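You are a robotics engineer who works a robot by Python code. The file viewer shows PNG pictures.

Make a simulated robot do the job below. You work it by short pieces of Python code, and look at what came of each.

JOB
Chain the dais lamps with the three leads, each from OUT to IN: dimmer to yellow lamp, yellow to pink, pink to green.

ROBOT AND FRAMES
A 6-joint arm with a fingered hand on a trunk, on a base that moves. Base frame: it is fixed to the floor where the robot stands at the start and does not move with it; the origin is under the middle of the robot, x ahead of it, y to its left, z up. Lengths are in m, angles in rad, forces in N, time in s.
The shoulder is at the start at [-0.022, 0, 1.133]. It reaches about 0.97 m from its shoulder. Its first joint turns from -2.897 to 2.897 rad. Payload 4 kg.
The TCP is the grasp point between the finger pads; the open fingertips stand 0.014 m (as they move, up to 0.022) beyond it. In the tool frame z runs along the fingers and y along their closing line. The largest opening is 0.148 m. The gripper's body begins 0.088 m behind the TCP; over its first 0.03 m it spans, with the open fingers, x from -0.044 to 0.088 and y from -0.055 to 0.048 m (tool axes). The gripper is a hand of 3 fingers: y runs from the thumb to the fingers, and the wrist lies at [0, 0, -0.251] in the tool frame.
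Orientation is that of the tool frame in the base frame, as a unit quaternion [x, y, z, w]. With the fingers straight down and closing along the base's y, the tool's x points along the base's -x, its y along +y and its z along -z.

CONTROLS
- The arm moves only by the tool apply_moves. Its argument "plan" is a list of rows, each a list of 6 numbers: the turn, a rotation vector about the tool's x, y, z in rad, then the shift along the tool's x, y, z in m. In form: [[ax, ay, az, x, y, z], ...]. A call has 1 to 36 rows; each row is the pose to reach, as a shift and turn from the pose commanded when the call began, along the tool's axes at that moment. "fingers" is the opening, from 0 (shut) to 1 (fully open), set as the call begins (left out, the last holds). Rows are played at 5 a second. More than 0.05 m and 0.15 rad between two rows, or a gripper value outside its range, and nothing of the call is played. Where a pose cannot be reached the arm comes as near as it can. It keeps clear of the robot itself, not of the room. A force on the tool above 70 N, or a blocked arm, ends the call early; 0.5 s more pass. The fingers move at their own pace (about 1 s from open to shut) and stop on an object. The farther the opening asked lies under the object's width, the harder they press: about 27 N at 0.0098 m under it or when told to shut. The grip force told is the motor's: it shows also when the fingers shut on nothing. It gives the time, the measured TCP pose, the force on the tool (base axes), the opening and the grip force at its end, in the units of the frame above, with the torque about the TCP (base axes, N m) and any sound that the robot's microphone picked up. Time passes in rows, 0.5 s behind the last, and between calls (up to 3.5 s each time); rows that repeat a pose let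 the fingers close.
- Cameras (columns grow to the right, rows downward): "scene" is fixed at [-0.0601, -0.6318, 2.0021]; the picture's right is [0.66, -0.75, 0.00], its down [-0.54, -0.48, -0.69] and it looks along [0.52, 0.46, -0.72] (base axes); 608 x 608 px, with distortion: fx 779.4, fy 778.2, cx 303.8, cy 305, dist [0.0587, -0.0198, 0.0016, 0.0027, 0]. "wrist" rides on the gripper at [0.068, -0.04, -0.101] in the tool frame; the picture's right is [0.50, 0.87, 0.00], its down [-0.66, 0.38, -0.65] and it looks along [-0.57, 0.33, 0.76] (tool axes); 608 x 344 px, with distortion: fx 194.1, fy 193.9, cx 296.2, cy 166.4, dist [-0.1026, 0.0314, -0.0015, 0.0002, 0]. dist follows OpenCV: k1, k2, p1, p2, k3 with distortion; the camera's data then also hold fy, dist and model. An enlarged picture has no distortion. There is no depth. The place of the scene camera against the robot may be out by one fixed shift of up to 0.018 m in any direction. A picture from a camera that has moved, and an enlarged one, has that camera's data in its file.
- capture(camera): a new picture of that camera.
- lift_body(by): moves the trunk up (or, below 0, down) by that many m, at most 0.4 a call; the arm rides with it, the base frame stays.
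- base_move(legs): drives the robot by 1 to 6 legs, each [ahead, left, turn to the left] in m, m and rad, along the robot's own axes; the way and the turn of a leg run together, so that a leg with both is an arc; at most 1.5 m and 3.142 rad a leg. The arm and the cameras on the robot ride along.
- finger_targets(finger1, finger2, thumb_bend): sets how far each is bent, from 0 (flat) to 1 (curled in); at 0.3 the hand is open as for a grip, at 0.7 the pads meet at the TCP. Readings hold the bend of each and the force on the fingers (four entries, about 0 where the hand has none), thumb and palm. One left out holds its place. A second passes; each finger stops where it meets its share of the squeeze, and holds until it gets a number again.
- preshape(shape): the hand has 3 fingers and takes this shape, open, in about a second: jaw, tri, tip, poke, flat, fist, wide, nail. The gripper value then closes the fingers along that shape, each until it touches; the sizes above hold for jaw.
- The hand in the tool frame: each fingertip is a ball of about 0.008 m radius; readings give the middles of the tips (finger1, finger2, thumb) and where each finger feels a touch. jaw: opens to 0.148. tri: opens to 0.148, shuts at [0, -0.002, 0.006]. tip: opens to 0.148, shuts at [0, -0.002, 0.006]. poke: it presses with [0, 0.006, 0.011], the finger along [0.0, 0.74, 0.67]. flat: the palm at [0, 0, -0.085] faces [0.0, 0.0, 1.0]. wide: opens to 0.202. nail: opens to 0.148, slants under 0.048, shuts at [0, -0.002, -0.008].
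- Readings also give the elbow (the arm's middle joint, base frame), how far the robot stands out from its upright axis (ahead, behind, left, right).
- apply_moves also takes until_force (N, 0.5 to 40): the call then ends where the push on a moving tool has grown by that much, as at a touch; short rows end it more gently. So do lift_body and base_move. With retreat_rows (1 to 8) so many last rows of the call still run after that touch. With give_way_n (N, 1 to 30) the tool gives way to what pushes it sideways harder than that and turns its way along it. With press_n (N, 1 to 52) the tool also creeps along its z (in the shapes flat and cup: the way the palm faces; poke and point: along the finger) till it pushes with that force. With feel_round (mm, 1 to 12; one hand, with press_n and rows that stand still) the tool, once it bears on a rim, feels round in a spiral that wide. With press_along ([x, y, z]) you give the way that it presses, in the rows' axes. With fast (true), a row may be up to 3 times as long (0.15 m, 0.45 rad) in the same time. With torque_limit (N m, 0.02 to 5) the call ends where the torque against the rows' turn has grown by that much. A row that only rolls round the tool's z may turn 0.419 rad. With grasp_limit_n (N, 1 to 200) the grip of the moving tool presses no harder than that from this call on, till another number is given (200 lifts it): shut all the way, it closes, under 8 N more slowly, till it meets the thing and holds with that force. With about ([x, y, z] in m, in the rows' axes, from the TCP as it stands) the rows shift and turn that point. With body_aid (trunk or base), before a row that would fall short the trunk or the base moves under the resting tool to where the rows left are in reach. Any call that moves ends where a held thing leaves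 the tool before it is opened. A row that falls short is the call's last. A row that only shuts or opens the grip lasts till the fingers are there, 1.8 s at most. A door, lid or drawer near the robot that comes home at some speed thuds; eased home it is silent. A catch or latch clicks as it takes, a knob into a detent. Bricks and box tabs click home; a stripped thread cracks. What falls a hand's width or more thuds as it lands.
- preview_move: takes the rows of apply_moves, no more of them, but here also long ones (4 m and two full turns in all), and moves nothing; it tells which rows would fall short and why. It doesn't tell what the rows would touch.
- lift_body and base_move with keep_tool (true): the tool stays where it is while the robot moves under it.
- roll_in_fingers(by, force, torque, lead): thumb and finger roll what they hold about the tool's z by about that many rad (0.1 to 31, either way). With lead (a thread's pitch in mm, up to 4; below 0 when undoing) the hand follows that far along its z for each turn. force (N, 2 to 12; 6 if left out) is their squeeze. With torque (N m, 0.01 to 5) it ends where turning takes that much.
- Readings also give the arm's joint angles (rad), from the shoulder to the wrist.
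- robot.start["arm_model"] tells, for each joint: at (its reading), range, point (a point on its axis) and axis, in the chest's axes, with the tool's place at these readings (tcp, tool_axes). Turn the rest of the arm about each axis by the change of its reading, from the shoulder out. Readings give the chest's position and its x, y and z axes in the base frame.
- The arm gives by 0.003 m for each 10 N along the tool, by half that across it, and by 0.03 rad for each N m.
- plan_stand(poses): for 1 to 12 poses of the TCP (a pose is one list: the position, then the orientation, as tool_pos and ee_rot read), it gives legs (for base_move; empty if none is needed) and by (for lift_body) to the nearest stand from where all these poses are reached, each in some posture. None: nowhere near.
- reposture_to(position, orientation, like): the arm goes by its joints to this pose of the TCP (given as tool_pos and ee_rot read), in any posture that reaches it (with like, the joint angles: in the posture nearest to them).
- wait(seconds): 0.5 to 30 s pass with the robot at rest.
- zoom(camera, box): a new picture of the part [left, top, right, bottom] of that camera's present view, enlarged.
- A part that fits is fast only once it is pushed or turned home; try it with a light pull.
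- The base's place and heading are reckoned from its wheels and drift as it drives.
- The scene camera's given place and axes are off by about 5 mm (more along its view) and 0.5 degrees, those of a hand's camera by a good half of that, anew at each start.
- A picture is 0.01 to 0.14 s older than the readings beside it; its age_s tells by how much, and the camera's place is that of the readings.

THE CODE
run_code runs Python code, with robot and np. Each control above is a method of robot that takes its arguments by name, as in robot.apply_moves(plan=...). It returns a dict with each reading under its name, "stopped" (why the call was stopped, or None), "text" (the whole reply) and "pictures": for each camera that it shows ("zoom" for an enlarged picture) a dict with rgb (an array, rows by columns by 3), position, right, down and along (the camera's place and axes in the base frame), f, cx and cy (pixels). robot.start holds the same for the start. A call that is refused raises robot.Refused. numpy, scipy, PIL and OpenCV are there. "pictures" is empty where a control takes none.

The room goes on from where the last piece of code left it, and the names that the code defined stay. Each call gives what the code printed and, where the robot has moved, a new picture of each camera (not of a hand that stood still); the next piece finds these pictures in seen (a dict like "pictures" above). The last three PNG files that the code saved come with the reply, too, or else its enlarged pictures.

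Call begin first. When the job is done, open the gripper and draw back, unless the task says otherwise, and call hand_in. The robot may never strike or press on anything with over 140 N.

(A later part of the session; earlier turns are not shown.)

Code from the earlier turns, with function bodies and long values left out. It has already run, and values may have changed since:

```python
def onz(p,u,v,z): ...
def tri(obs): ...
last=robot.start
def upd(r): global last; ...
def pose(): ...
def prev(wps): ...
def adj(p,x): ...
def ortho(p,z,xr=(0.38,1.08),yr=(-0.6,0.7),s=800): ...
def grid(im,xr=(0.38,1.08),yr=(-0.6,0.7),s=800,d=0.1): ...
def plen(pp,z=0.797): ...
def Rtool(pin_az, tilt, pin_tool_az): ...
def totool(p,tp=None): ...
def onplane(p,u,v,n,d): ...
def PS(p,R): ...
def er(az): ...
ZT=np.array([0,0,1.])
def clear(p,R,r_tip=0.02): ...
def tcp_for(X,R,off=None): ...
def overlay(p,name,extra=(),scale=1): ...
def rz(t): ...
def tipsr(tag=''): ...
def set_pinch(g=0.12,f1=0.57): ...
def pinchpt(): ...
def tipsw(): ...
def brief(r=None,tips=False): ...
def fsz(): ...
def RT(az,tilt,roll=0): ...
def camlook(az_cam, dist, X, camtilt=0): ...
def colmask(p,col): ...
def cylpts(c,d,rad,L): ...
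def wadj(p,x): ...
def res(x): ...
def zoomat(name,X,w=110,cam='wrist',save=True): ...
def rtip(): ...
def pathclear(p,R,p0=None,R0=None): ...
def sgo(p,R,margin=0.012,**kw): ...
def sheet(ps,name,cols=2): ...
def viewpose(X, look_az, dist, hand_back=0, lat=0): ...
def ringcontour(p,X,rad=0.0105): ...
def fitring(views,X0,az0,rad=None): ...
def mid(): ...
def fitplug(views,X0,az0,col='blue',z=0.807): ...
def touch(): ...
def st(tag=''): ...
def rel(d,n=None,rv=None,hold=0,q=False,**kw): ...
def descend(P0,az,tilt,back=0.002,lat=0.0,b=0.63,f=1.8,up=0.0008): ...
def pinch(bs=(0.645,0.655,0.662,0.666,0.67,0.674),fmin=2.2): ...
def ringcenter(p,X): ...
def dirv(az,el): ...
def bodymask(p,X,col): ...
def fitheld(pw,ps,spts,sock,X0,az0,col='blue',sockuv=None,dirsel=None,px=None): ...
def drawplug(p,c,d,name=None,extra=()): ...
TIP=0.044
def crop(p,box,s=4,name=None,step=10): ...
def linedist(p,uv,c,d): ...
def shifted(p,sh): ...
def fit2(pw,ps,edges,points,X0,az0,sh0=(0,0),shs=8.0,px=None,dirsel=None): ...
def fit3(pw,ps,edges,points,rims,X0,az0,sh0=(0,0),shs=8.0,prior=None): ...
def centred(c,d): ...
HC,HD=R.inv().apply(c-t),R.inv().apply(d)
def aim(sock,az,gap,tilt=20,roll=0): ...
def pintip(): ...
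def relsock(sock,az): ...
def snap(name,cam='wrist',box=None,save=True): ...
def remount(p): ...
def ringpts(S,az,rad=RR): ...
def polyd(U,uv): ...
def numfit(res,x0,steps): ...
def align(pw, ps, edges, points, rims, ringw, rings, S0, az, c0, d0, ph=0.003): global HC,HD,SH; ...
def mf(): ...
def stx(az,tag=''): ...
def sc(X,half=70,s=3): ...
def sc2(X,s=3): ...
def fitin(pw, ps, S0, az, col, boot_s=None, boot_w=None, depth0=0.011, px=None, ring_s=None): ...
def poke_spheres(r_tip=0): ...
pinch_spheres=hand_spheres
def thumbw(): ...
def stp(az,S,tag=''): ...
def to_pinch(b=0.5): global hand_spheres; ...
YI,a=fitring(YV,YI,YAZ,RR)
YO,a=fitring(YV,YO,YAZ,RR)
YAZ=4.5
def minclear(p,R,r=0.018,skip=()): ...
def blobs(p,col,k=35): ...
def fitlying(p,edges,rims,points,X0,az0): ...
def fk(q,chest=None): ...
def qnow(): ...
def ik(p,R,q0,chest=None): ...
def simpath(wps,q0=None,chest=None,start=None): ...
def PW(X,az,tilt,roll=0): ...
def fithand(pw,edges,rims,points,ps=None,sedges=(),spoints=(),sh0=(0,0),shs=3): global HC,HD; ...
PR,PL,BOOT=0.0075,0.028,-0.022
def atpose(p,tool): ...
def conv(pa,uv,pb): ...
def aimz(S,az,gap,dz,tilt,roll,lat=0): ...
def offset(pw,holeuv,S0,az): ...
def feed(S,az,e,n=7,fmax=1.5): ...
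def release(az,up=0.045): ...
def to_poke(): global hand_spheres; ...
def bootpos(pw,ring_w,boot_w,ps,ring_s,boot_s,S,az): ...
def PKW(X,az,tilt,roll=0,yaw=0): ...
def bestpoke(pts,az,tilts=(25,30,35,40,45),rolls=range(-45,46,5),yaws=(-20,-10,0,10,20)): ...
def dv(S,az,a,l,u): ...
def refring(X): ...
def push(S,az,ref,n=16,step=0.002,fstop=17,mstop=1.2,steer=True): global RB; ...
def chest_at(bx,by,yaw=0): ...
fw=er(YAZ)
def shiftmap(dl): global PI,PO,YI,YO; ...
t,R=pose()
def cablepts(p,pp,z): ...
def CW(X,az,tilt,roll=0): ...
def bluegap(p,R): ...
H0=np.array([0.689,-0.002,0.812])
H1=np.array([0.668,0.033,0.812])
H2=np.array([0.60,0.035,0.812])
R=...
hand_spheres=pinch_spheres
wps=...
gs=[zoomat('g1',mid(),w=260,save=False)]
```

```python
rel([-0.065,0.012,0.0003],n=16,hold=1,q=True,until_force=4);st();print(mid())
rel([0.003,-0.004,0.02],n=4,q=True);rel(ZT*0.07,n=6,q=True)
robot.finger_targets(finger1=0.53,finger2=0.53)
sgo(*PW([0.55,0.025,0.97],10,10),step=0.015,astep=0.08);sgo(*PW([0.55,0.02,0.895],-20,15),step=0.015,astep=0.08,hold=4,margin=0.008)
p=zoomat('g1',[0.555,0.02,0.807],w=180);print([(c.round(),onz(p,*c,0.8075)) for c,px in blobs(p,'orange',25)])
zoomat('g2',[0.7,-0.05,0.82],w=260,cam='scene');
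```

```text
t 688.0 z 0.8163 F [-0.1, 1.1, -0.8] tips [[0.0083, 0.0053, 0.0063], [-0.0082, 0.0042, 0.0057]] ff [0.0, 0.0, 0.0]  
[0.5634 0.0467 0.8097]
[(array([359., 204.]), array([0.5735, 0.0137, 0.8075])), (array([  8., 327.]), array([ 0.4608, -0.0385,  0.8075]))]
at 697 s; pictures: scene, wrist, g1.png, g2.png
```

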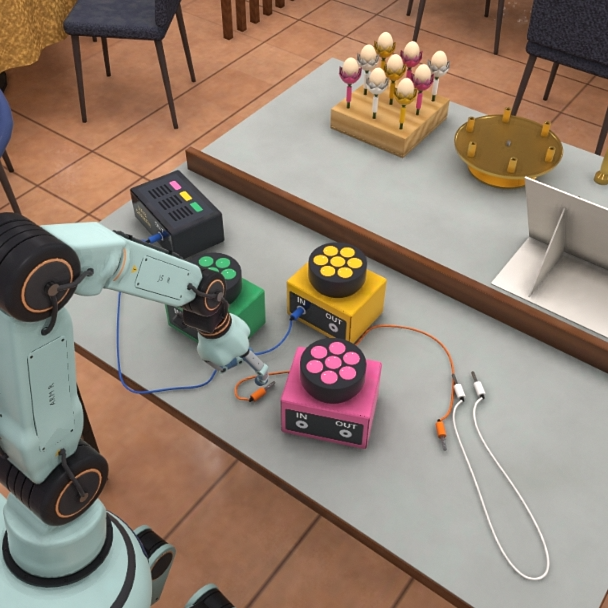

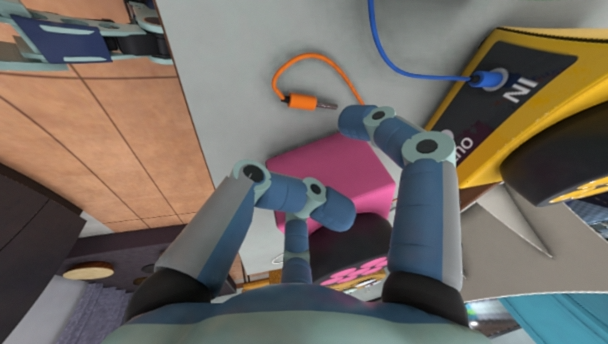

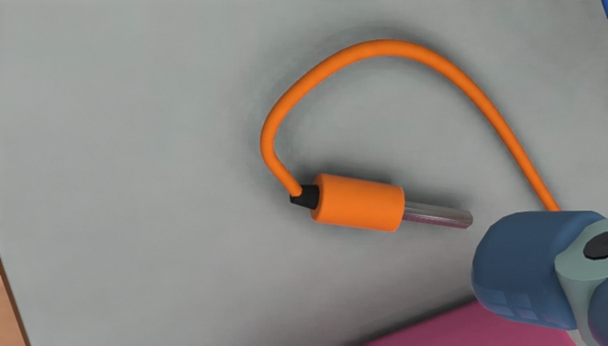

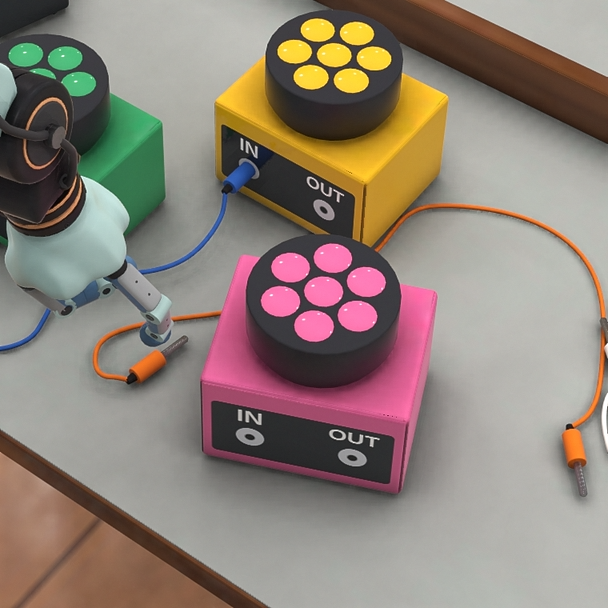

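```python
OA,AAZ=fitplug([p],np.array([0.5735,0.0137,0.8075]),-6,'orange',0.8075);OA=OA-er(AAZ)*0.0008
print(clear(*PW(OA+ZT*0.003,AAZ,17),0.022));simpath([PW(OA+ZT*0.03,AAZ,17),PW(OA+ZT*0.003,AAZ,17)])
def midavg():
    ms=[]
    for i in range(3):
        t,R=snap('_',save=False)['tool'];f=np.array(last['fingertips']);ms.append(t+R.apply((f[0]+f[1])/2))
    return np.mean(ms,0)
def descend2(P0,az,tilt,back=0.003,b=0.632,up=0.0005,margin=0.008):
    robot.finger_targets(finger1=b,finger2=b);upd(robot.wait(seconds=0.5))
    R=RT(az,tilt);G=P0-er(az)*back
    sgo(tcp_for(G+ZT*0.028,R),R,step=0.02,hold=3,margin=margin)
    e=G+er(az)*0.003-midavg();e[2]=0.820-mid()[2];rel(e,n=4,hold=3,q=True)
    m=midavg();e=G+er(az)*0.003-m;e[2]=0;print('err',e)
    rel(e*0.8+ZT*(0.8135-m[2]),n=4,hold=2,q=True,until_force=3);st('low')
    for bb in(0.645,0.652): upd(robot.finger_targets(finger1=bb,finger2=bb));st(bb)
    rel(ZT*-0.006,n=12,until_force=1.8,q=True);st('touch')
    rel(ZT*up,n=1,hold=2,q=True);st('up');print(tipsw()[:2],'G',G)
descend2(OA,AAZ,17)
zoomat('g1',mid(),w=140);
```

```text
plug [ 0.5737  0.0134 -5.3404] rms px 2.78
{'table': (0.0022, 'f1'), 'pink': (0.0139, 'f2')}
[0.563 0.014 0.841] q [ 0.04  0.02  2.42 -0.03  0.21  0.08] min|q5| 0.21 err 0.000 margin 0.15 j3 clear (0.0079, 'pink', 'f2', np.float64(1.0))
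[0.563 0.014 0.814] q [ 0.04  0.09  2.43 -0.06  0.12  0.11] min|q5| 0.12 err 0.000 margin 0.13 j3 clear (0.0048, 'table', 'f1', np.float64(1.0))
err [-0.0006 -0.0002  0.    ]
low t 703.4 z 0.8169 F [-0.5, 0.8, 0.1] tips [[0.0187, 0.0107, 0.0059], [-0.0189, 0.0096, 0.0065]] ff [0.1, 0.1, 0.0]  
0.645 t 704.3 z 0.8169 F [0.0, -0.4, -0.4] tips [[0.0165, 0.0095, 0.0066], [-0.0161, 0.0092, 0.0055]] ff [0.0, 0.0, 0.1]  
0.652 t 705.4 z 0.8169 F [-0.1, 0.4, -0.5] tips [[0.0148, 0.0091, 0.0057], [-0.0147, 0.0092, 0.0058]] ff [0.1, 0.0, 0.0]  
  STOP: stopped in row 8: the force on the tool changed by as much as was asked; the commanded pos
touch t 707.5 z 0.8122 F [-0.5, -0.2, -0.2] tips [[0.0148, 0.0091, 0.0057], [-0.0147, 0.0092, 0.0058]] ff [0.2, 0.2, 0.1]  stopped in row 8: the force on the tool changed by as much a
up t 708.5 z 0.8136 F [-0.4, 0.0, 0.8] tips [[0.0148, 0.0091, 0.0057], [-0.0147, 0.0092, 0.0058]] ff [0.2, 0.0, 0.0]  
[[ 0.5728  0.0285  0.8107]
 [ 0.57   -0.0009  0.8108]] G [0.5699 0.0137 0.8075]
at 709 s; pictures: scene, wrist, g1.png
```

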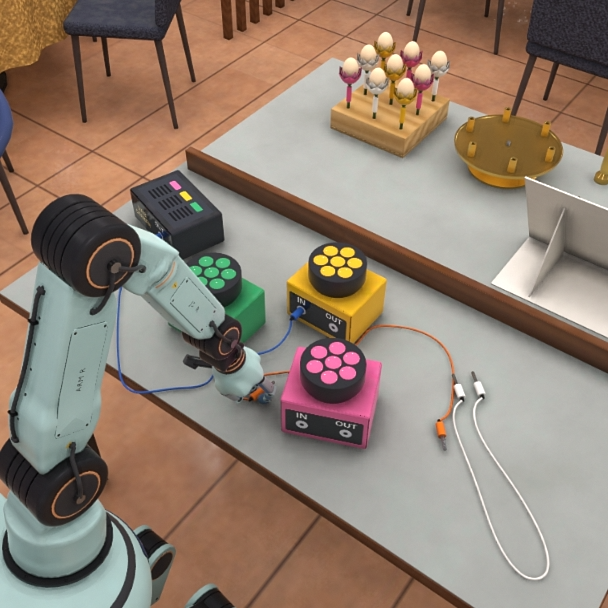

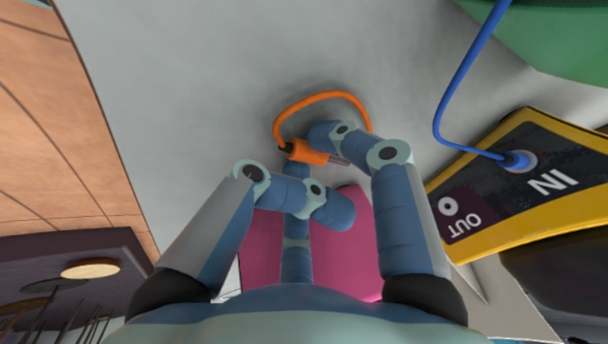

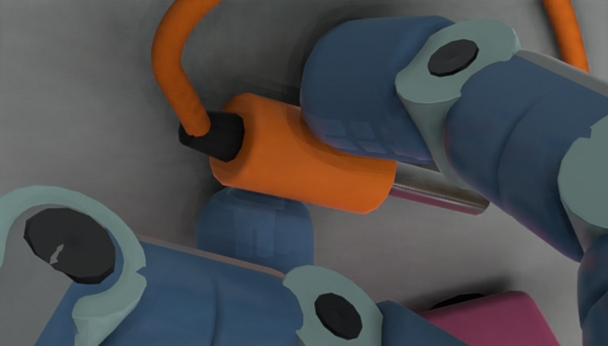

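```python
bq=pinch(bs=(0.663,0.667),fmin=1.2)
rel(ZT*0.010,n=6,hold=2,q=True);st('lift')
if min(last['finger forces'][:2])>0.8:
    rel(ZT*0.025,n=8,hold=3,q=True);st('lift');upd(robot.wait(seconds=2));st()
p1=zoomat('g1',mid()+er(AAZ)*0.01,w=120);crop(p1,(0,0,608,344),2,'g1.png');p2=zoomat('g2',mid()+er(AAZ)*0.01,w=102,cam='scene');crop(p2,(200,200,420,400),4,'g2.png');
```

```text
0.663 t 710.0 z 0.8139 F [0.0, -0.3, 1.8] tips [[0.013, 0.0064, 0.0049], [-0.0124, 0.007, 0.006]] ff [3.0, 3.1, 0.0] [[0.0082, 0.0067, 0.0066], [-0.0069, 0.0063, 0.0068], -] 
lift t 711.7 z 0.8241 F [-0.1, -0.3, -0.3] tips [[0.0135, 0.0084, 0.0051], [-0.0127, 0.009, 0.0037]] ff [3.0, 3.0, 0.0] [[0.0077, 0.0075, 0.005], [-0.0068, 0.0084, 0.0061], -] 
lift t 714.1 z 0.8493 F [-0.6, 0.6, -0.2] tips [[0.0135, 0.0084, 0.0051], [-0.0127, 0.009, 0.0037]] ff [3.0, 2.9, 0.1] [[0.0083, 0.0077, 0.0063], [-0.0071, 0.0076, 0.0065], -] 
 t 716.1 z 0.8492 F [0.4, 0.1, -0.2] tips [[0.0135, 0.0084, 0.0051], [-0.0127, 0.009, 0.0037]] ff [2.9, 3.0, 0.1] [[0.008, 0.0083, 0.0054], [-0.0071, 0.0077, 0.006], -]
at 716 s; pictures: scene, wrist, g1.png, g2.png
```

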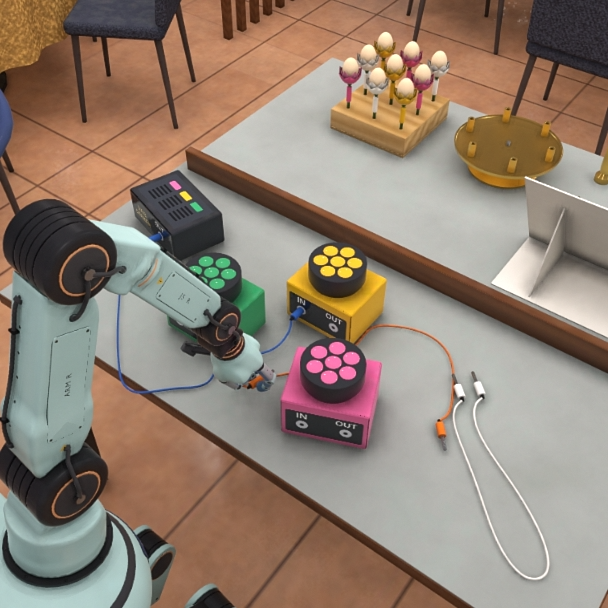

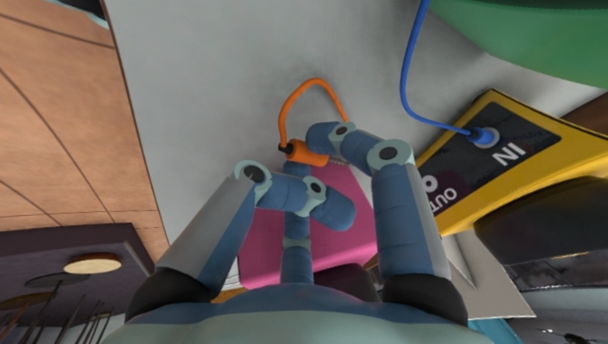

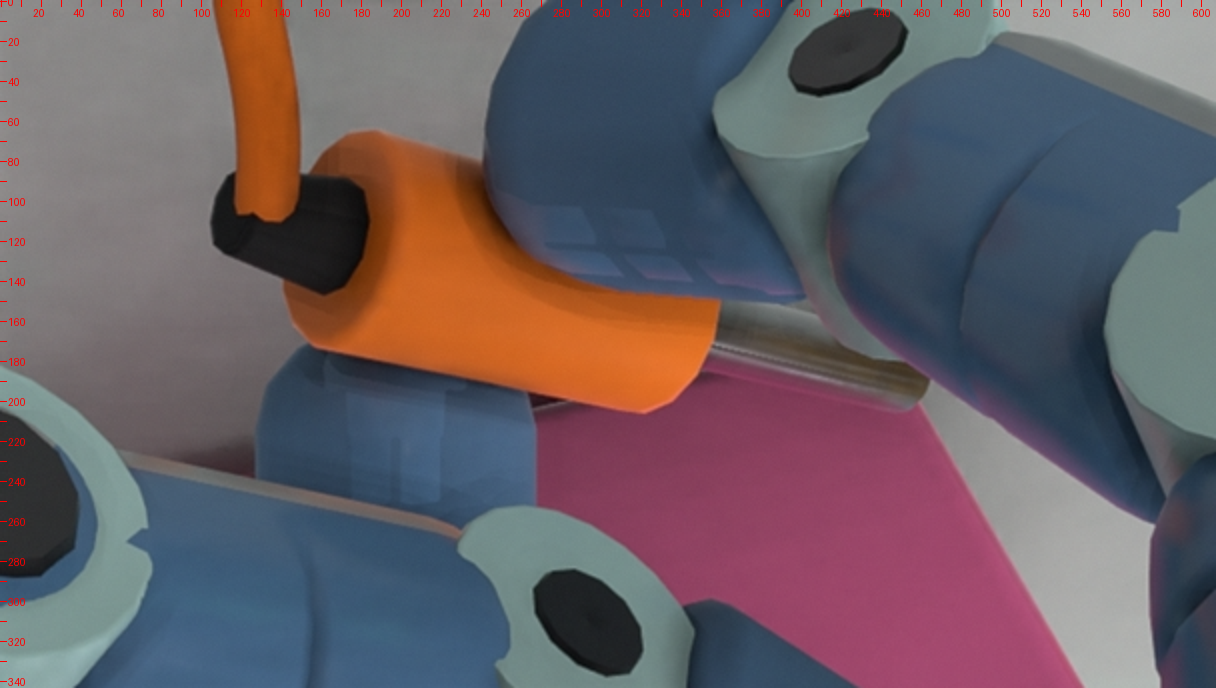

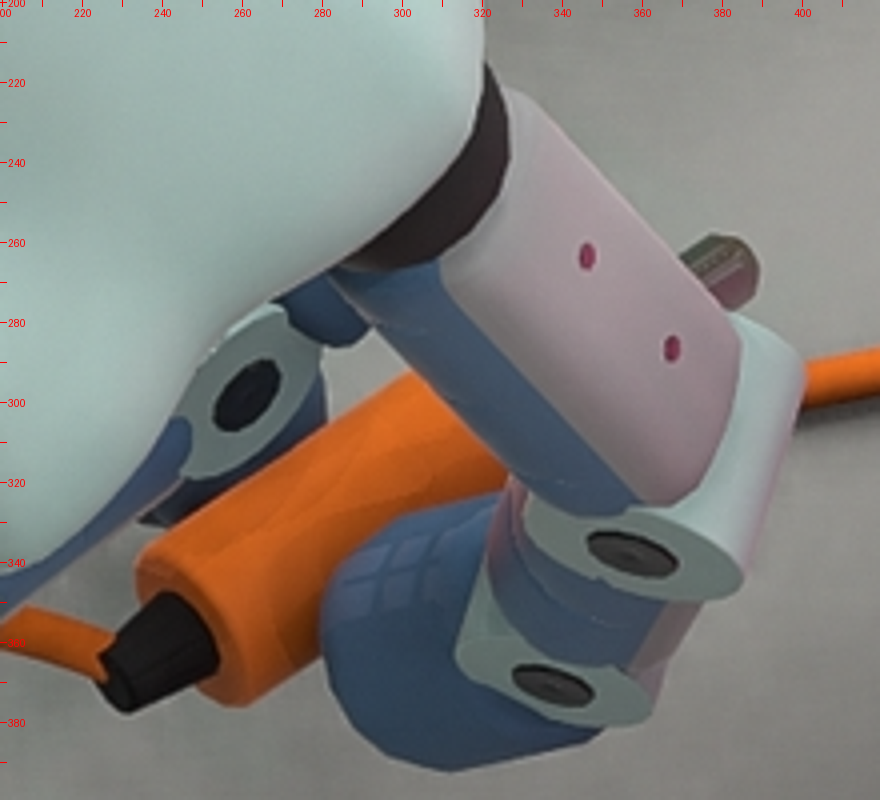

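```python
WE=[((194,66),PR),((237,79),PR),((165,174),PR),((262,194.5),PR),((312,205),PR),((365,152),0.003),((402,159),0.003),((400,196.5),0.003),((445,205),0.003)]
WR=[(-PL/2,(141,142)),(-PL/2,(147,162)),(-PL/2,(162,76)),(-PL/2,(177,65)),(PL/2,(359,152)),(PL/2,(351,182)),(PL/2,(336,200))];WP_=[(BOOT,(118,106))]
c,d=fithand(p1,WE,WR,WP_,p2,[((238,334.5),PR),((300,293),PR),((262,375),PR),((279,364),PR),((371,262),0.003),((385,275),0.003)],[(BOOT,(227.5,369.5)),(TIP,(386,263.5))],shs=8)
f=np.array(last['fingertips']);m=(f[0]+f[1])/2;v=HC-m;print('axis below tips',np.linalg.norm(v-HD*(v@HD)),'ahead',v@HD)
wps=[PW([0.59,0.025,0.885],0,17,-8),aimz(YO,YAZ,0.06,0.06,17,-20,0.018),aimz(YO,YAZ,0.016,0.035,17,-24),aimz(YO,YAZ,0.009,0.0,17,-24)]
simpath(wps)
for w in wps[:3]:
    sgo(*w,step=0.005,astep=0.03,margin=0.01);st()
    assert min(last['finger forces'][:2])>0.8
rel([0,0,0],hold=2,q=True)
p1=zoomat('g1',mid(),w=260,save=False);t,R=p1['tool'];drawplug(p1,t+R.apply(HC),R.apply(HD),'g1.png');
```

```text
in hand c [-0.0003  0.0106  0.0105] yaw(left+),pitch [-0.8 18. ] sd [0.0003 0.0002 0.0005 0.2011 0.2772] sh [-5.9  4.9]
 res [ 0.5  0.3 -0.  -0.4 -0.7 -2.9 -0.7  0.1 -1.8  0.   0.4  0.4  0.3  0.4  0.   0.1  0.5 -0.3 -0.3 -0.2 -0.3  0.2  0.2 -0.3  0.1  0.1  0.1 -0.2 -1.1 -0.7  0.6]
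axis below tips 0.005198262276654688 ahead 0.003726192607632583
[0.58  0.025 0.888] q [-0.08 -0.06  2.32 -0.43  0.42  0.43] min|q5| 0.33 err 0.000 margin 0.24 j3 clear (0.0173, 'pink', 'f2', np.float64(0.08))
[0.655 0.008 0.909] q [-0.13  0.07  2.11 -0.73  0.57  0.56] min|q5| 0.47 err 0.000 margin 0.46 j3 clear (0.0047, 'pink', 'f2', np.float64(0.83))
[ 0.7   -0.007  0.884] q [-0.12  0.22  1.99 -0.86  0.58  0.65] min|q5| 0.57 err 0.000 margin 0.58 j3 clear (0.013, 'pink', 'f2', np.float64(0.08))
[ 0.707 -0.006  0.849] q [-0.11  0.3   1.99 -0.95  0.53  0.76] min|q5| 0.53 err 0.000 margin 0.58 j3 clear (0.0129, 'pink', 'th', np.float64(0.25))
 t 718.4 z 0.8887 F [0.4, -0.4, -0.3] tips [[0.0135, 0.0084, 0.0051], [-0.0127, 0.009, 0.0037]] ff [3.0, 2.8, 0.0] [[0.0086, 0.0081, 0.006], [-0.0074, 0.0082, 0.0059], -] 
Traceback (most recent call last):
  File "code114", line 9, in <module>
    sgo(*w,step=0.005,astep=0.03,margin=0.01);st()
    ~~~^^^^^^^^^^^^^^^^^^^^^^^^^^^^^^^^^^^^^^
  File "code32", line 24, in sgo
    if w[0]<margin: raise Exception('too near %s'%(w,))
                    ^^^^^^^^^^^^^^^^^^^^^^^^^^^^^^^^^^^
Exception: too near (0.0048, 'pink', 'f2', np.float64(0.83))
at 718 s; pictures: scene, wrist
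```

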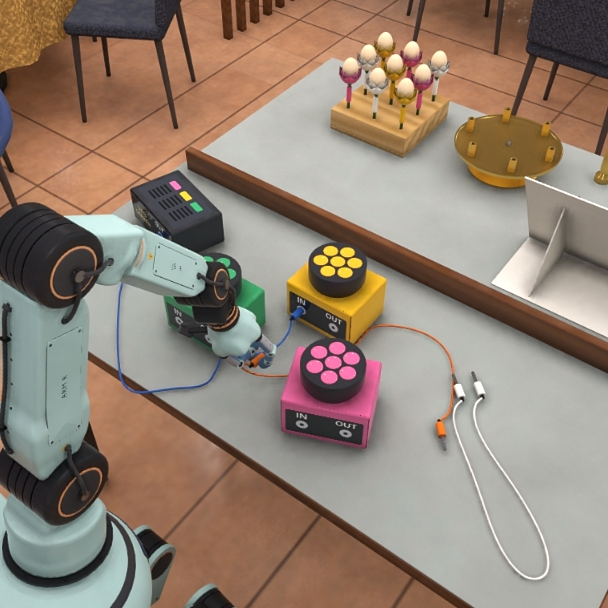

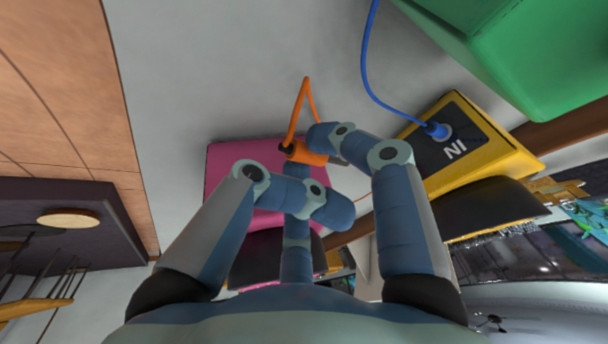

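```python
wps=[aimz(YO,YAZ,0.07,0.085,17,-18,0.025),aimz(YO,YAZ,0.018,0.06,17,-24,0.004),aimz(YO,YAZ,0.014,0.03,17,-24),aimz(YO,YAZ,0.009,0.0,17,-24)]
simpath(wps)
for w in wps[:3]:
    sgo(*w,step=0.005,astep=0.03,margin=0.01);st()
    assert min(last['finger forces'][:2])>0.8
rel([0,0,0],hold=2,q=True)
p1=zoomat('g1',mid(),w=260,save=False);t,R=p1['tool'];drawplug(p1,t+R.apply(HC),R.apply(HD),'g1.png');
```

```text
[0.644 0.014 0.934] q [-0.13  0.    2.11 -0.61  0.61  0.45] min|q5| 0.49 err 0.000 margin 0.46 j3 clear (0.0227, 'pink', 'f2', np.float64(0.67))
[ 0.698 -0.003  0.909] q [-0.13  0.17  1.98 -0.79  0.63  0.58] min|q5| 0.61 err 0.000 margin 0.59 j3 clear (0.0275, 'pink', 'f2', np.float64(0.25))
[ 0.702 -0.006  0.879] q [-0.12  0.23  1.99 -0.87  0.57  0.66] min|q5| 0.57 err 0.000 margin 0.58 j3 clear (0.0139, 'pink', 'th', np.float64(1.0))
[ 0.707 -0.006  0.849] q [-0.11  0.3   1.99 -0.95  0.53  0.76] min|q5| 0.53 err 0.000 margin 0.58 j3 clear (0.0133, 'pink', 'th', np.float64(0.67))
 t 722.2 z 0.9343 F [0.0, 0.0, 0.4] tips [[0.0135, 0.0084, 0.0051], [-0.0127, 0.009, 0.0037]] ff [3.0, 2.8, 0.0] [[0.0084, 0.0079, 0.0065], [-0.007, 0.0085, 0.0058], -] 
 t 725.0 z 0.909 F [-0.5, 0.6, -0.2] tips [[0.0135, 0.0084, 0.0051], [-0.0127, 0.009, 0.0037]] ff [3.0, 2.7, 0.1] [[0.008, 0.0087, 0.0058], [-0.0067, 0.0085, 0.0058], -] 
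 t 726.7 z 0.8787 F [0.2, 0.2, -0.1] tips [[0.0135, 0.0084, 0.0051], [-0.0127, 0.009, 0.0037]] ff [3.0, 2.8, 0.0] [[0.0081, 0.0075, 0.0066], [-0.0073, 0.0083, 0.0059], -]
at 727 s; pictures: scene, wrist, g1.png
```

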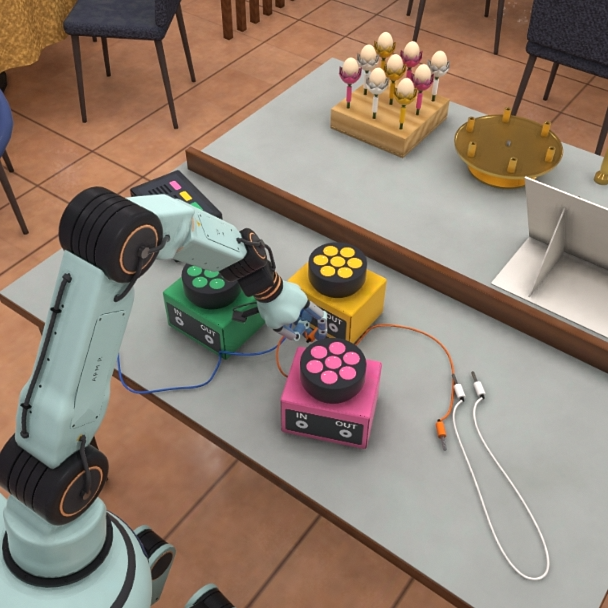

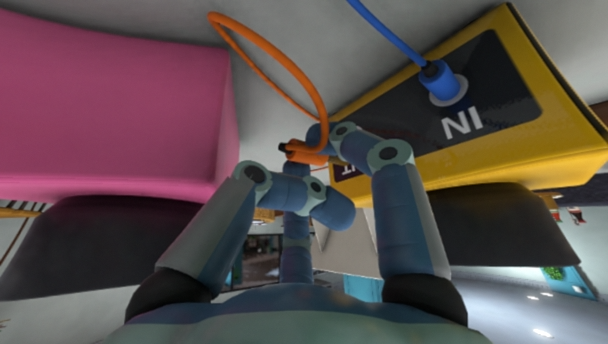

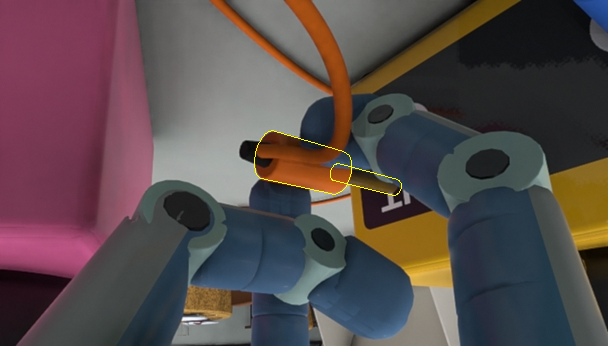

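```python
gs=[]
for dz,g in((0.019,0.011),(0.009,0.009),(0.0,0.008)):
    sgo(*aimz(YO,YAZ,g,dz,17,-24),step=0.002,astep=0.03,margin=0.01,hold=3);st()
    gs.append(zoomat('g1',mid(),w=260,save=False))
    if min(last['finger forces'][:2])<0.8: break
sheet(gs,'g.png');print(relsock(YO,YAZ))
p1=zoomat('g1',pintip()-fw*0.015,w=120);t,R=p1['tool'];c,d=t+R.apply(HC),R.apply(HD)
crop(drawplug(p1,c,d,extra=ringpts(YO,YAZ)[::10]),(0,0,608,344),2,'g1.png');p2=zoomat('g2',YO-fw*0.02,w=102,cam='scene');crop(p2,(200,200,420,400),4,'g2.png');
```

```text
t 729.3 z 0.8661 F [0.2, -0.6, 0.0] tips [[0.0135, 0.0084, 0.0051], [-0.0127, 0.009, 0.0037]] ff [2.9, 2.8, 0.0] [[0.0083, 0.0084, 0.0066], [-0.0072, 0.0082, 0.0058], -] 
 t 731.2 z 0.8605 F [0.4, -0.3, 1.0] tips [[0.0135, 0.0084, 0.0051], [-0.0127, 0.009, 0.0037]] ff [2.8, 2.8, 0.1] [[0.0081, 0.0078, 0.0064], [-0.0068, 0.0088, 0.0062], -] 
 t 733.0 z 0.8478 F [0.5, 0.2, -0.5] tips [[0.0135, 0.0084, 0.0051], [-0.0127, 0.009, 0.0037]] ff [2.9, 2.8, 0.0] [[0.0073, 0.0076, 0.0062], [-0.0074, 0.0081, 0.0058], -] 
(array([-7.4,  0.6, -1.1]), array([0. , 0.1]))
at 733 s; pictures: scene, wrist, g.png, g1.png, g2.png
```

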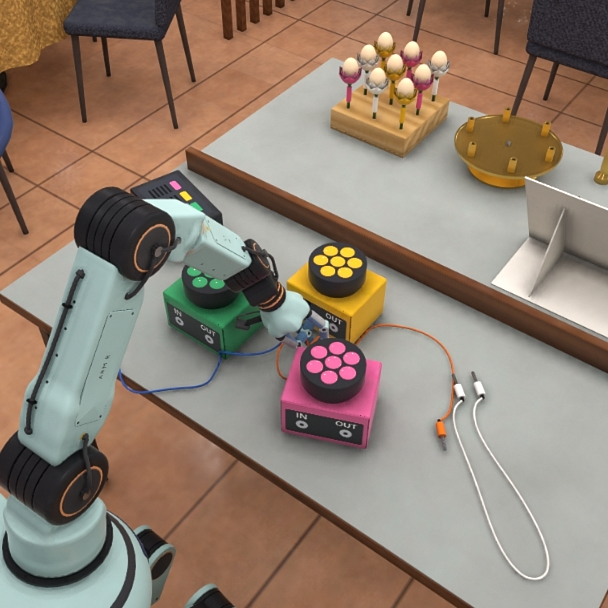

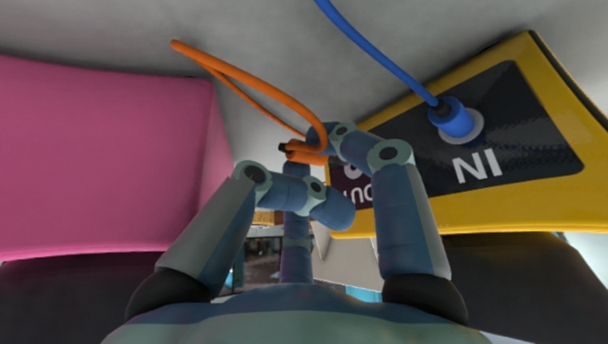

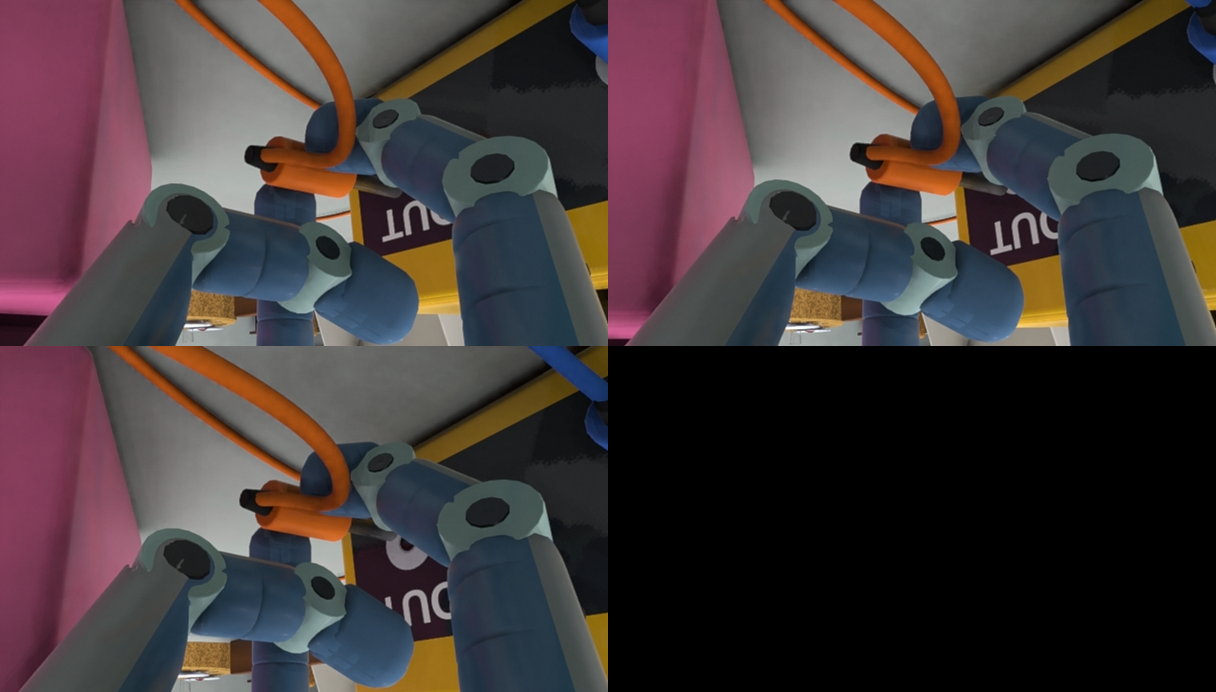

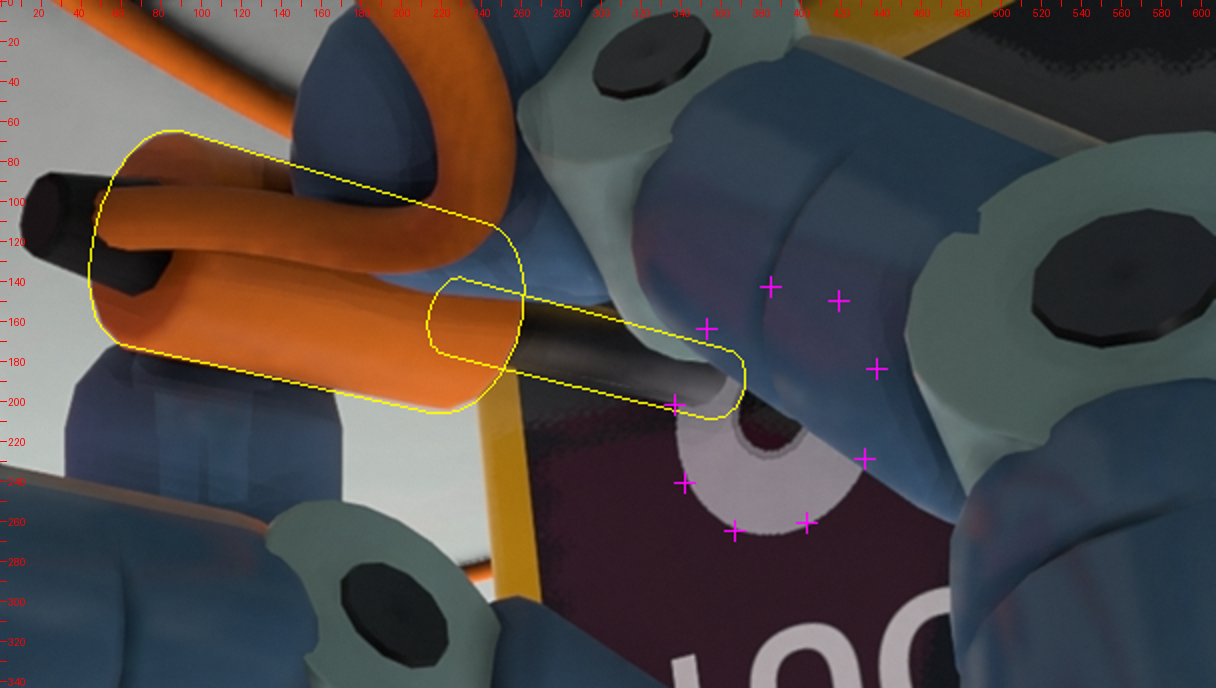

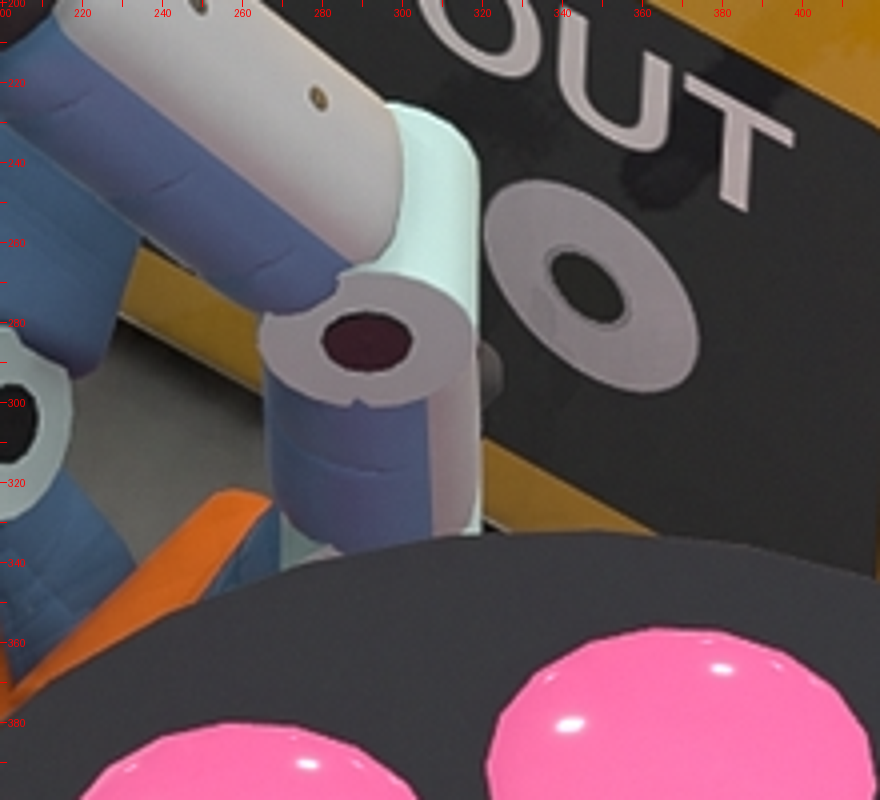

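```python
e=offset(p1,(385.5,206),YO,YAZ)
X=bootpos(p1,(385.5,206),(356,189),p2,(347,271),(321.5,288.5),YO,YAZ);e2=X-YO
e=(e+e2)/2
ims=feed(YO,YAZ,e,n=8,fmax=1.5)
```

```text
tip-socket [-7.9  0.9 -0.9] S-S0 [ 0.1 -0.   0.2]
boot-socket [-11.    2.7  -0.5] miss [0.0003 0.0003]
-3 F(fwd,left,up) [-0.1 -0.   0. ] tips [[0.0135, 0.0084, 0.0051], [-0.0127, 0.009, 0.0037]] ff [2.9, 2.8] [[0.0076, 0.0082, 0.0054], [-0.0073, 0.0081, 0.0064], -]  []
0 F(fwd,left,up) [ 0.   0.1 -0.1] tips [[0.0135, 0.0084, 0.0051], [-0.0127, 0.009, 0.0037]] ff [2.9, 2.8] [[0.008, 0.0081, 0.006], [-0.0078, 0.0076, 0.0058], -]  []
      (array([ 1.8, -1.3, -2.2]), array([0. , 0.1]))
1 F(fwd,left,up) [-0.2  0.  -0.4] tips [[0.0135, 0.0084, 0.0051], [-0.0127, 0.009, 0.0037]] ff [2.9, 2.8] [[0.0083, 0.0078, 0.0052], [-0.0075, 0.0074, 0.0056], -]  []
      (array([ 4.1, -0.7, -1.8]), array([0. , 0.1]))
2 F(fwd,left,up) [-0.1  0.  -0.3] tips [[0.015, 0.0095, 0.0051], [-0.0127, 0.009, 0.0037]] ff [2.7, 2.9] [[0.0079, 0.0079, 0.006], [-0.0072, 0.0082, 0.0056], -]  []
      (array([ 6.1, -2. , -1.9]), array([0. , 0.1]))
3 F(fwd,left,up) [0.  0.  0.1] tips [[0.015, 0.0095, 0.0051], [-0.0127, 0.009, 0.0037]] ff [2.9, 2.8] [[0.0078, 0.0077, 0.006], [-0.0071, 0.0081, 0.0062], -]  []
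      (array([ 9.5, -1.1,  0.1]), array([0. , 0.1]))
4 F(fwd,left,up) [-0.  -0.4 -0.3] tips [[0.015, 0.0095, 0.0051], [-0.0127, 0.009, 0.0037]] ff [2.9, 2.9] [[0.0076, 0.0077, 0.0058], [-0.0077, 0.0074, 0.0054], -]  []
      (array([12.5, -1. , -1.3]), array([0. , 0.1]))
5 F(fwd,left,up) [-2.3 -0.1 -0.4] tips [[0.014, 0.0077, 0.0048], [-0.0128, 0.0072, 0.0044]] ff [2.6, 2.7] [[0.008, 0.0065, 0.0057], [-0.0067, 0.0066, 0.0059], -]  []
      (array([14.3, -1.6,  0. ]), array([0. , 0.1]))
at 744 s; pictures: scene, wrist, g.png
```

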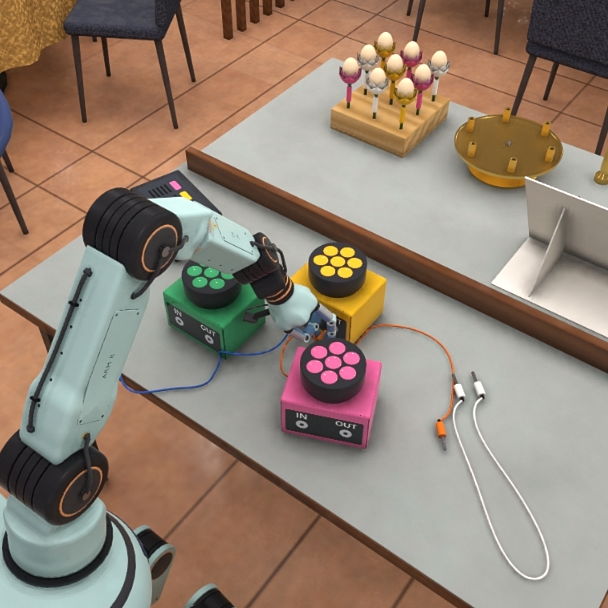

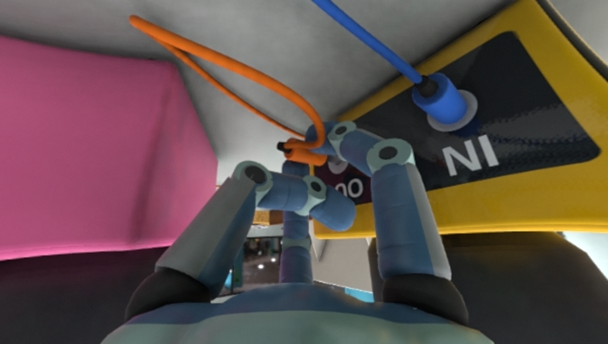

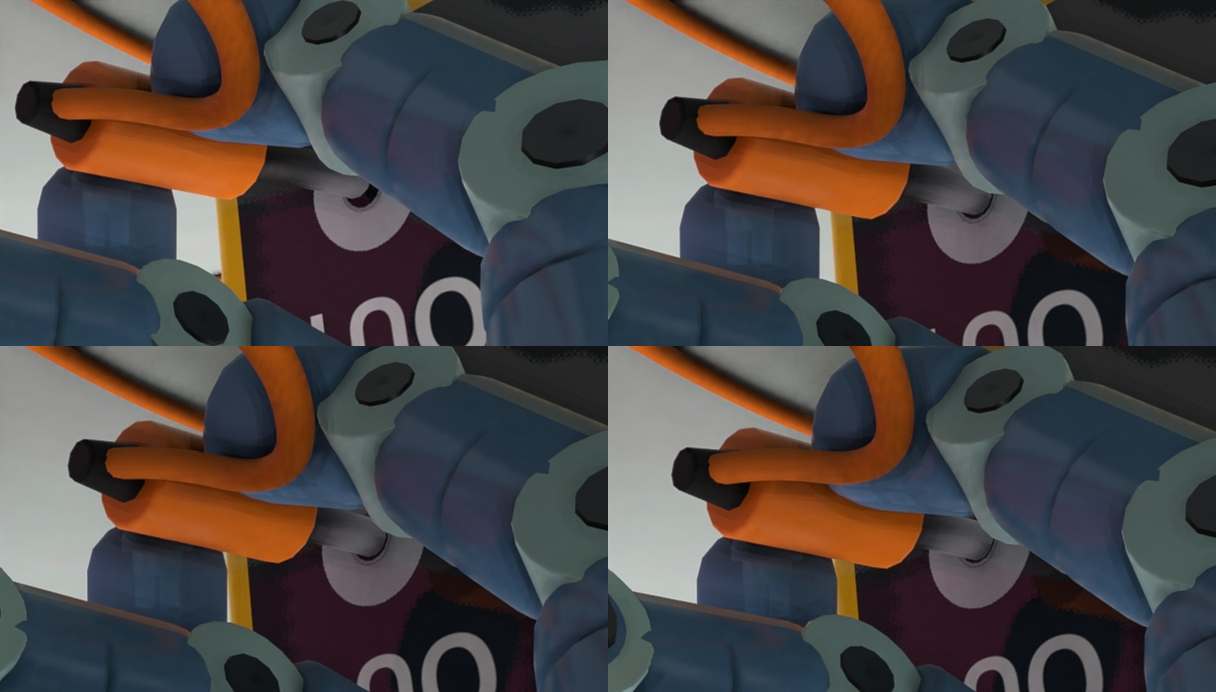

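```python
fw=er(YAZ)
rel(fw*0.002,n=3,hold=4,q=True);stx(YAZ,'press')
rel(-fw*0.002,n=2,hold=2,q=True);stx(YAZ,'ease')
for b in (0.648,0.63):
    upd(robot.finger_targets(finger1=b,finger2=b));stx(YAZ,b)
zt=-pose()[1].apply(ZT);u_=zt-fw*(zt@fw);u_/=np.linalg.norm(u_)
gs=[zoomat('g1',YO-fw*0.04,w=260,save=False)]
rel(u_*0.012,n=4,hold=1,q=True,until_force=4);stx(YAZ,'up1');gs.append(zoomat('g1',YO-fw*0.04,w=260,save=False))
rel(u_*0.008+ZT*0.012,n=5,hold=1,q=True,until_force=4);stx(YAZ,'up2');gs.append(zoomat('g1',YO-fw*0.04,w=260,save=False))
print(clear(*pose(),0.023));sheet(gs,'g.png')
```

```text
press F(fwd,left,up) [-1.8 -0.6 -0.2] tips [[0.014, 0.0077, 0.0048], [-0.0128, 0.0072, 0.0044]] ff [2.2, 2.6] [[0.0073, 0.0069, 0.0067], [-0.0079, 0.0072, 0.0061], -]  []
ease F(fwd,left,up) [-0.  -0.8 -0. ] tips [[0.0129, 0.0085, 0.0043], [-0.0127, 0.0082, 0.0034]] ff [2.4, 3.0] [[0.0066, 0.008, 0.0067], [-0.0072, 0.0077, 0.0065], -]  []
0.648 F(fwd,left,up) [ 0.1 -0.5 -0.1] tips [[0.0175, 0.01, 0.0064], [-0.0168, 0.0104, 0.0059]] ff [0.1, 0.0]   []
0.63 F(fwd,left,up) [ 0.1 -0.1  0. ] tips [[0.0177, 0.0096, 0.0063], [-0.0181, 0.0111, 0.0063]] ff [0.0, 0.1]   []
up1 F(fwd,left,up) [0.5 0.1 0.1] tips [[0.0177, 0.0096, 0.0063], [-0.0181, 0.0111, 0.0063]] ff [0.1, 0.0]   []
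up2 F(fwd,left,up) [-0.2  0.5  0.3] tips [[0.0177, 0.0096, 0.0063], [-0.0181, 0.0111, 0.0063]] ff [0.0, 0.0]   []
{'green': (0.021, 'cam'), 'yellow': (0.0188, 'f2'), 'pink': (0.0395, 'th')}
at 751 s; pictures: scene, wrist, g.png
```

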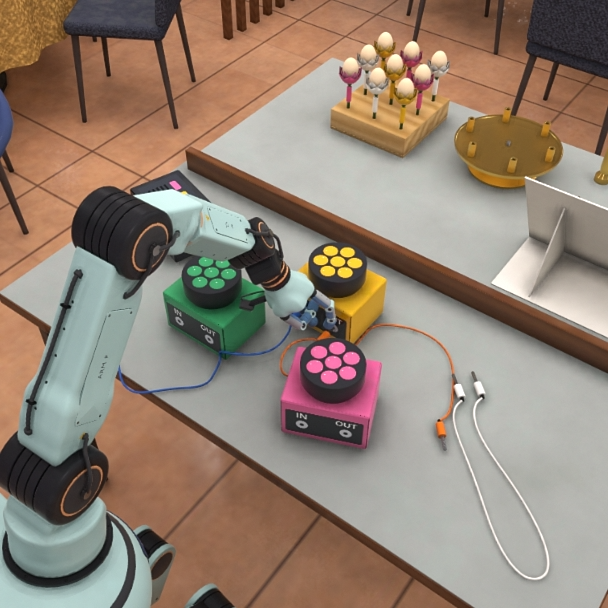

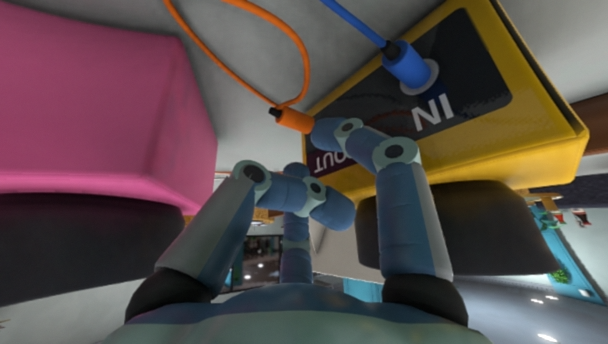

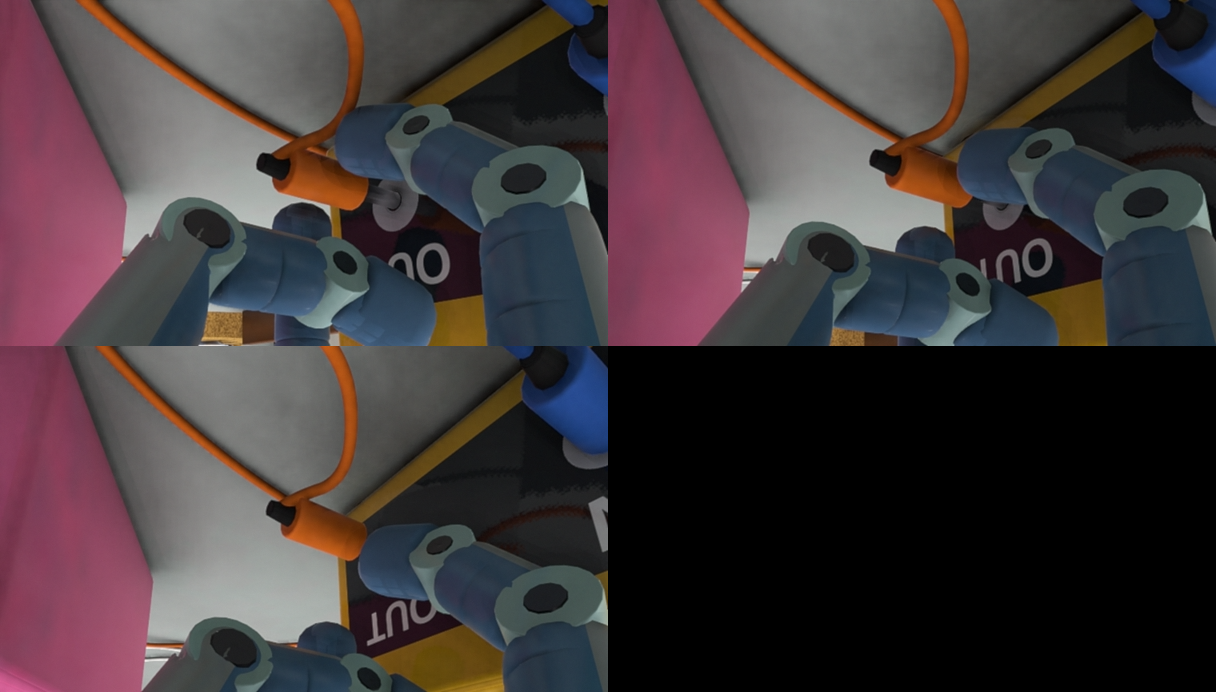

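```python
t,R=pose();sgo(t+ZT*0.04-fw*0.012,R,step=0.01,hold=3,margin=0.01)
robot.finger_targets(finger1=0.58,finger2=0.58);upd(robot.wait(seconds=0.5))
p1=zoomat('g1',YO-fw*0.03,w=130)
sgo([0.68,0.01,1.03],RT(YAZ,18,-15),step=0.015,astep=0.08)
to_poke()
p2=zoomat('g2',YO-fw*0.03,w=102,cam='scene');crop(p2,(220,200,420,380),4,'g2.png');crop(p1,(150,50,480,290),3,'g1.png')
bestpoke([dv(YO,YAZ,-0.066,0,0),dv(YO,YAZ,-0.041,0,0)],YAZ,tilts=(15,20,25,30),rolls=range(-40,1,5),yaws=(-20,-15,-10,-5,0))
```

```text
[[0.0161, 0.01, -0.0319], [-0.017, 0.0101, -0.0342], [-0.0004, 0.0005, 0.0058]]
15 [((0.007, 'green', 'cam'), -30, 0), ((0.0061, 'pink', 'th'), -25, 0), ((0.0053, 'yellow', 'f1'), -20, -5)]
20 [((0.0081, 'green', 'cam'), -25, -5), ((0.0068, 'green', 'cam'), -35, 0), ((0.0059, 'pink', 'th'), -20, -5)]
25 [((0.0085, 'green', 'cam'), -20, -10), ((0.0072, 'pink', 'th'), -5, -15), ((0.0071, 'yellow', 'f1'), 0, -20)]
30 [((0.0088, 'pink', 'th'), -10, -15), ((0.0085, 'yellow', 'f1'), -5, -20), ((0.0082, 'green', 'cam'), -15, -15)]
at 761 s; pictures: scene, wrist, g2.png, g1.png
```

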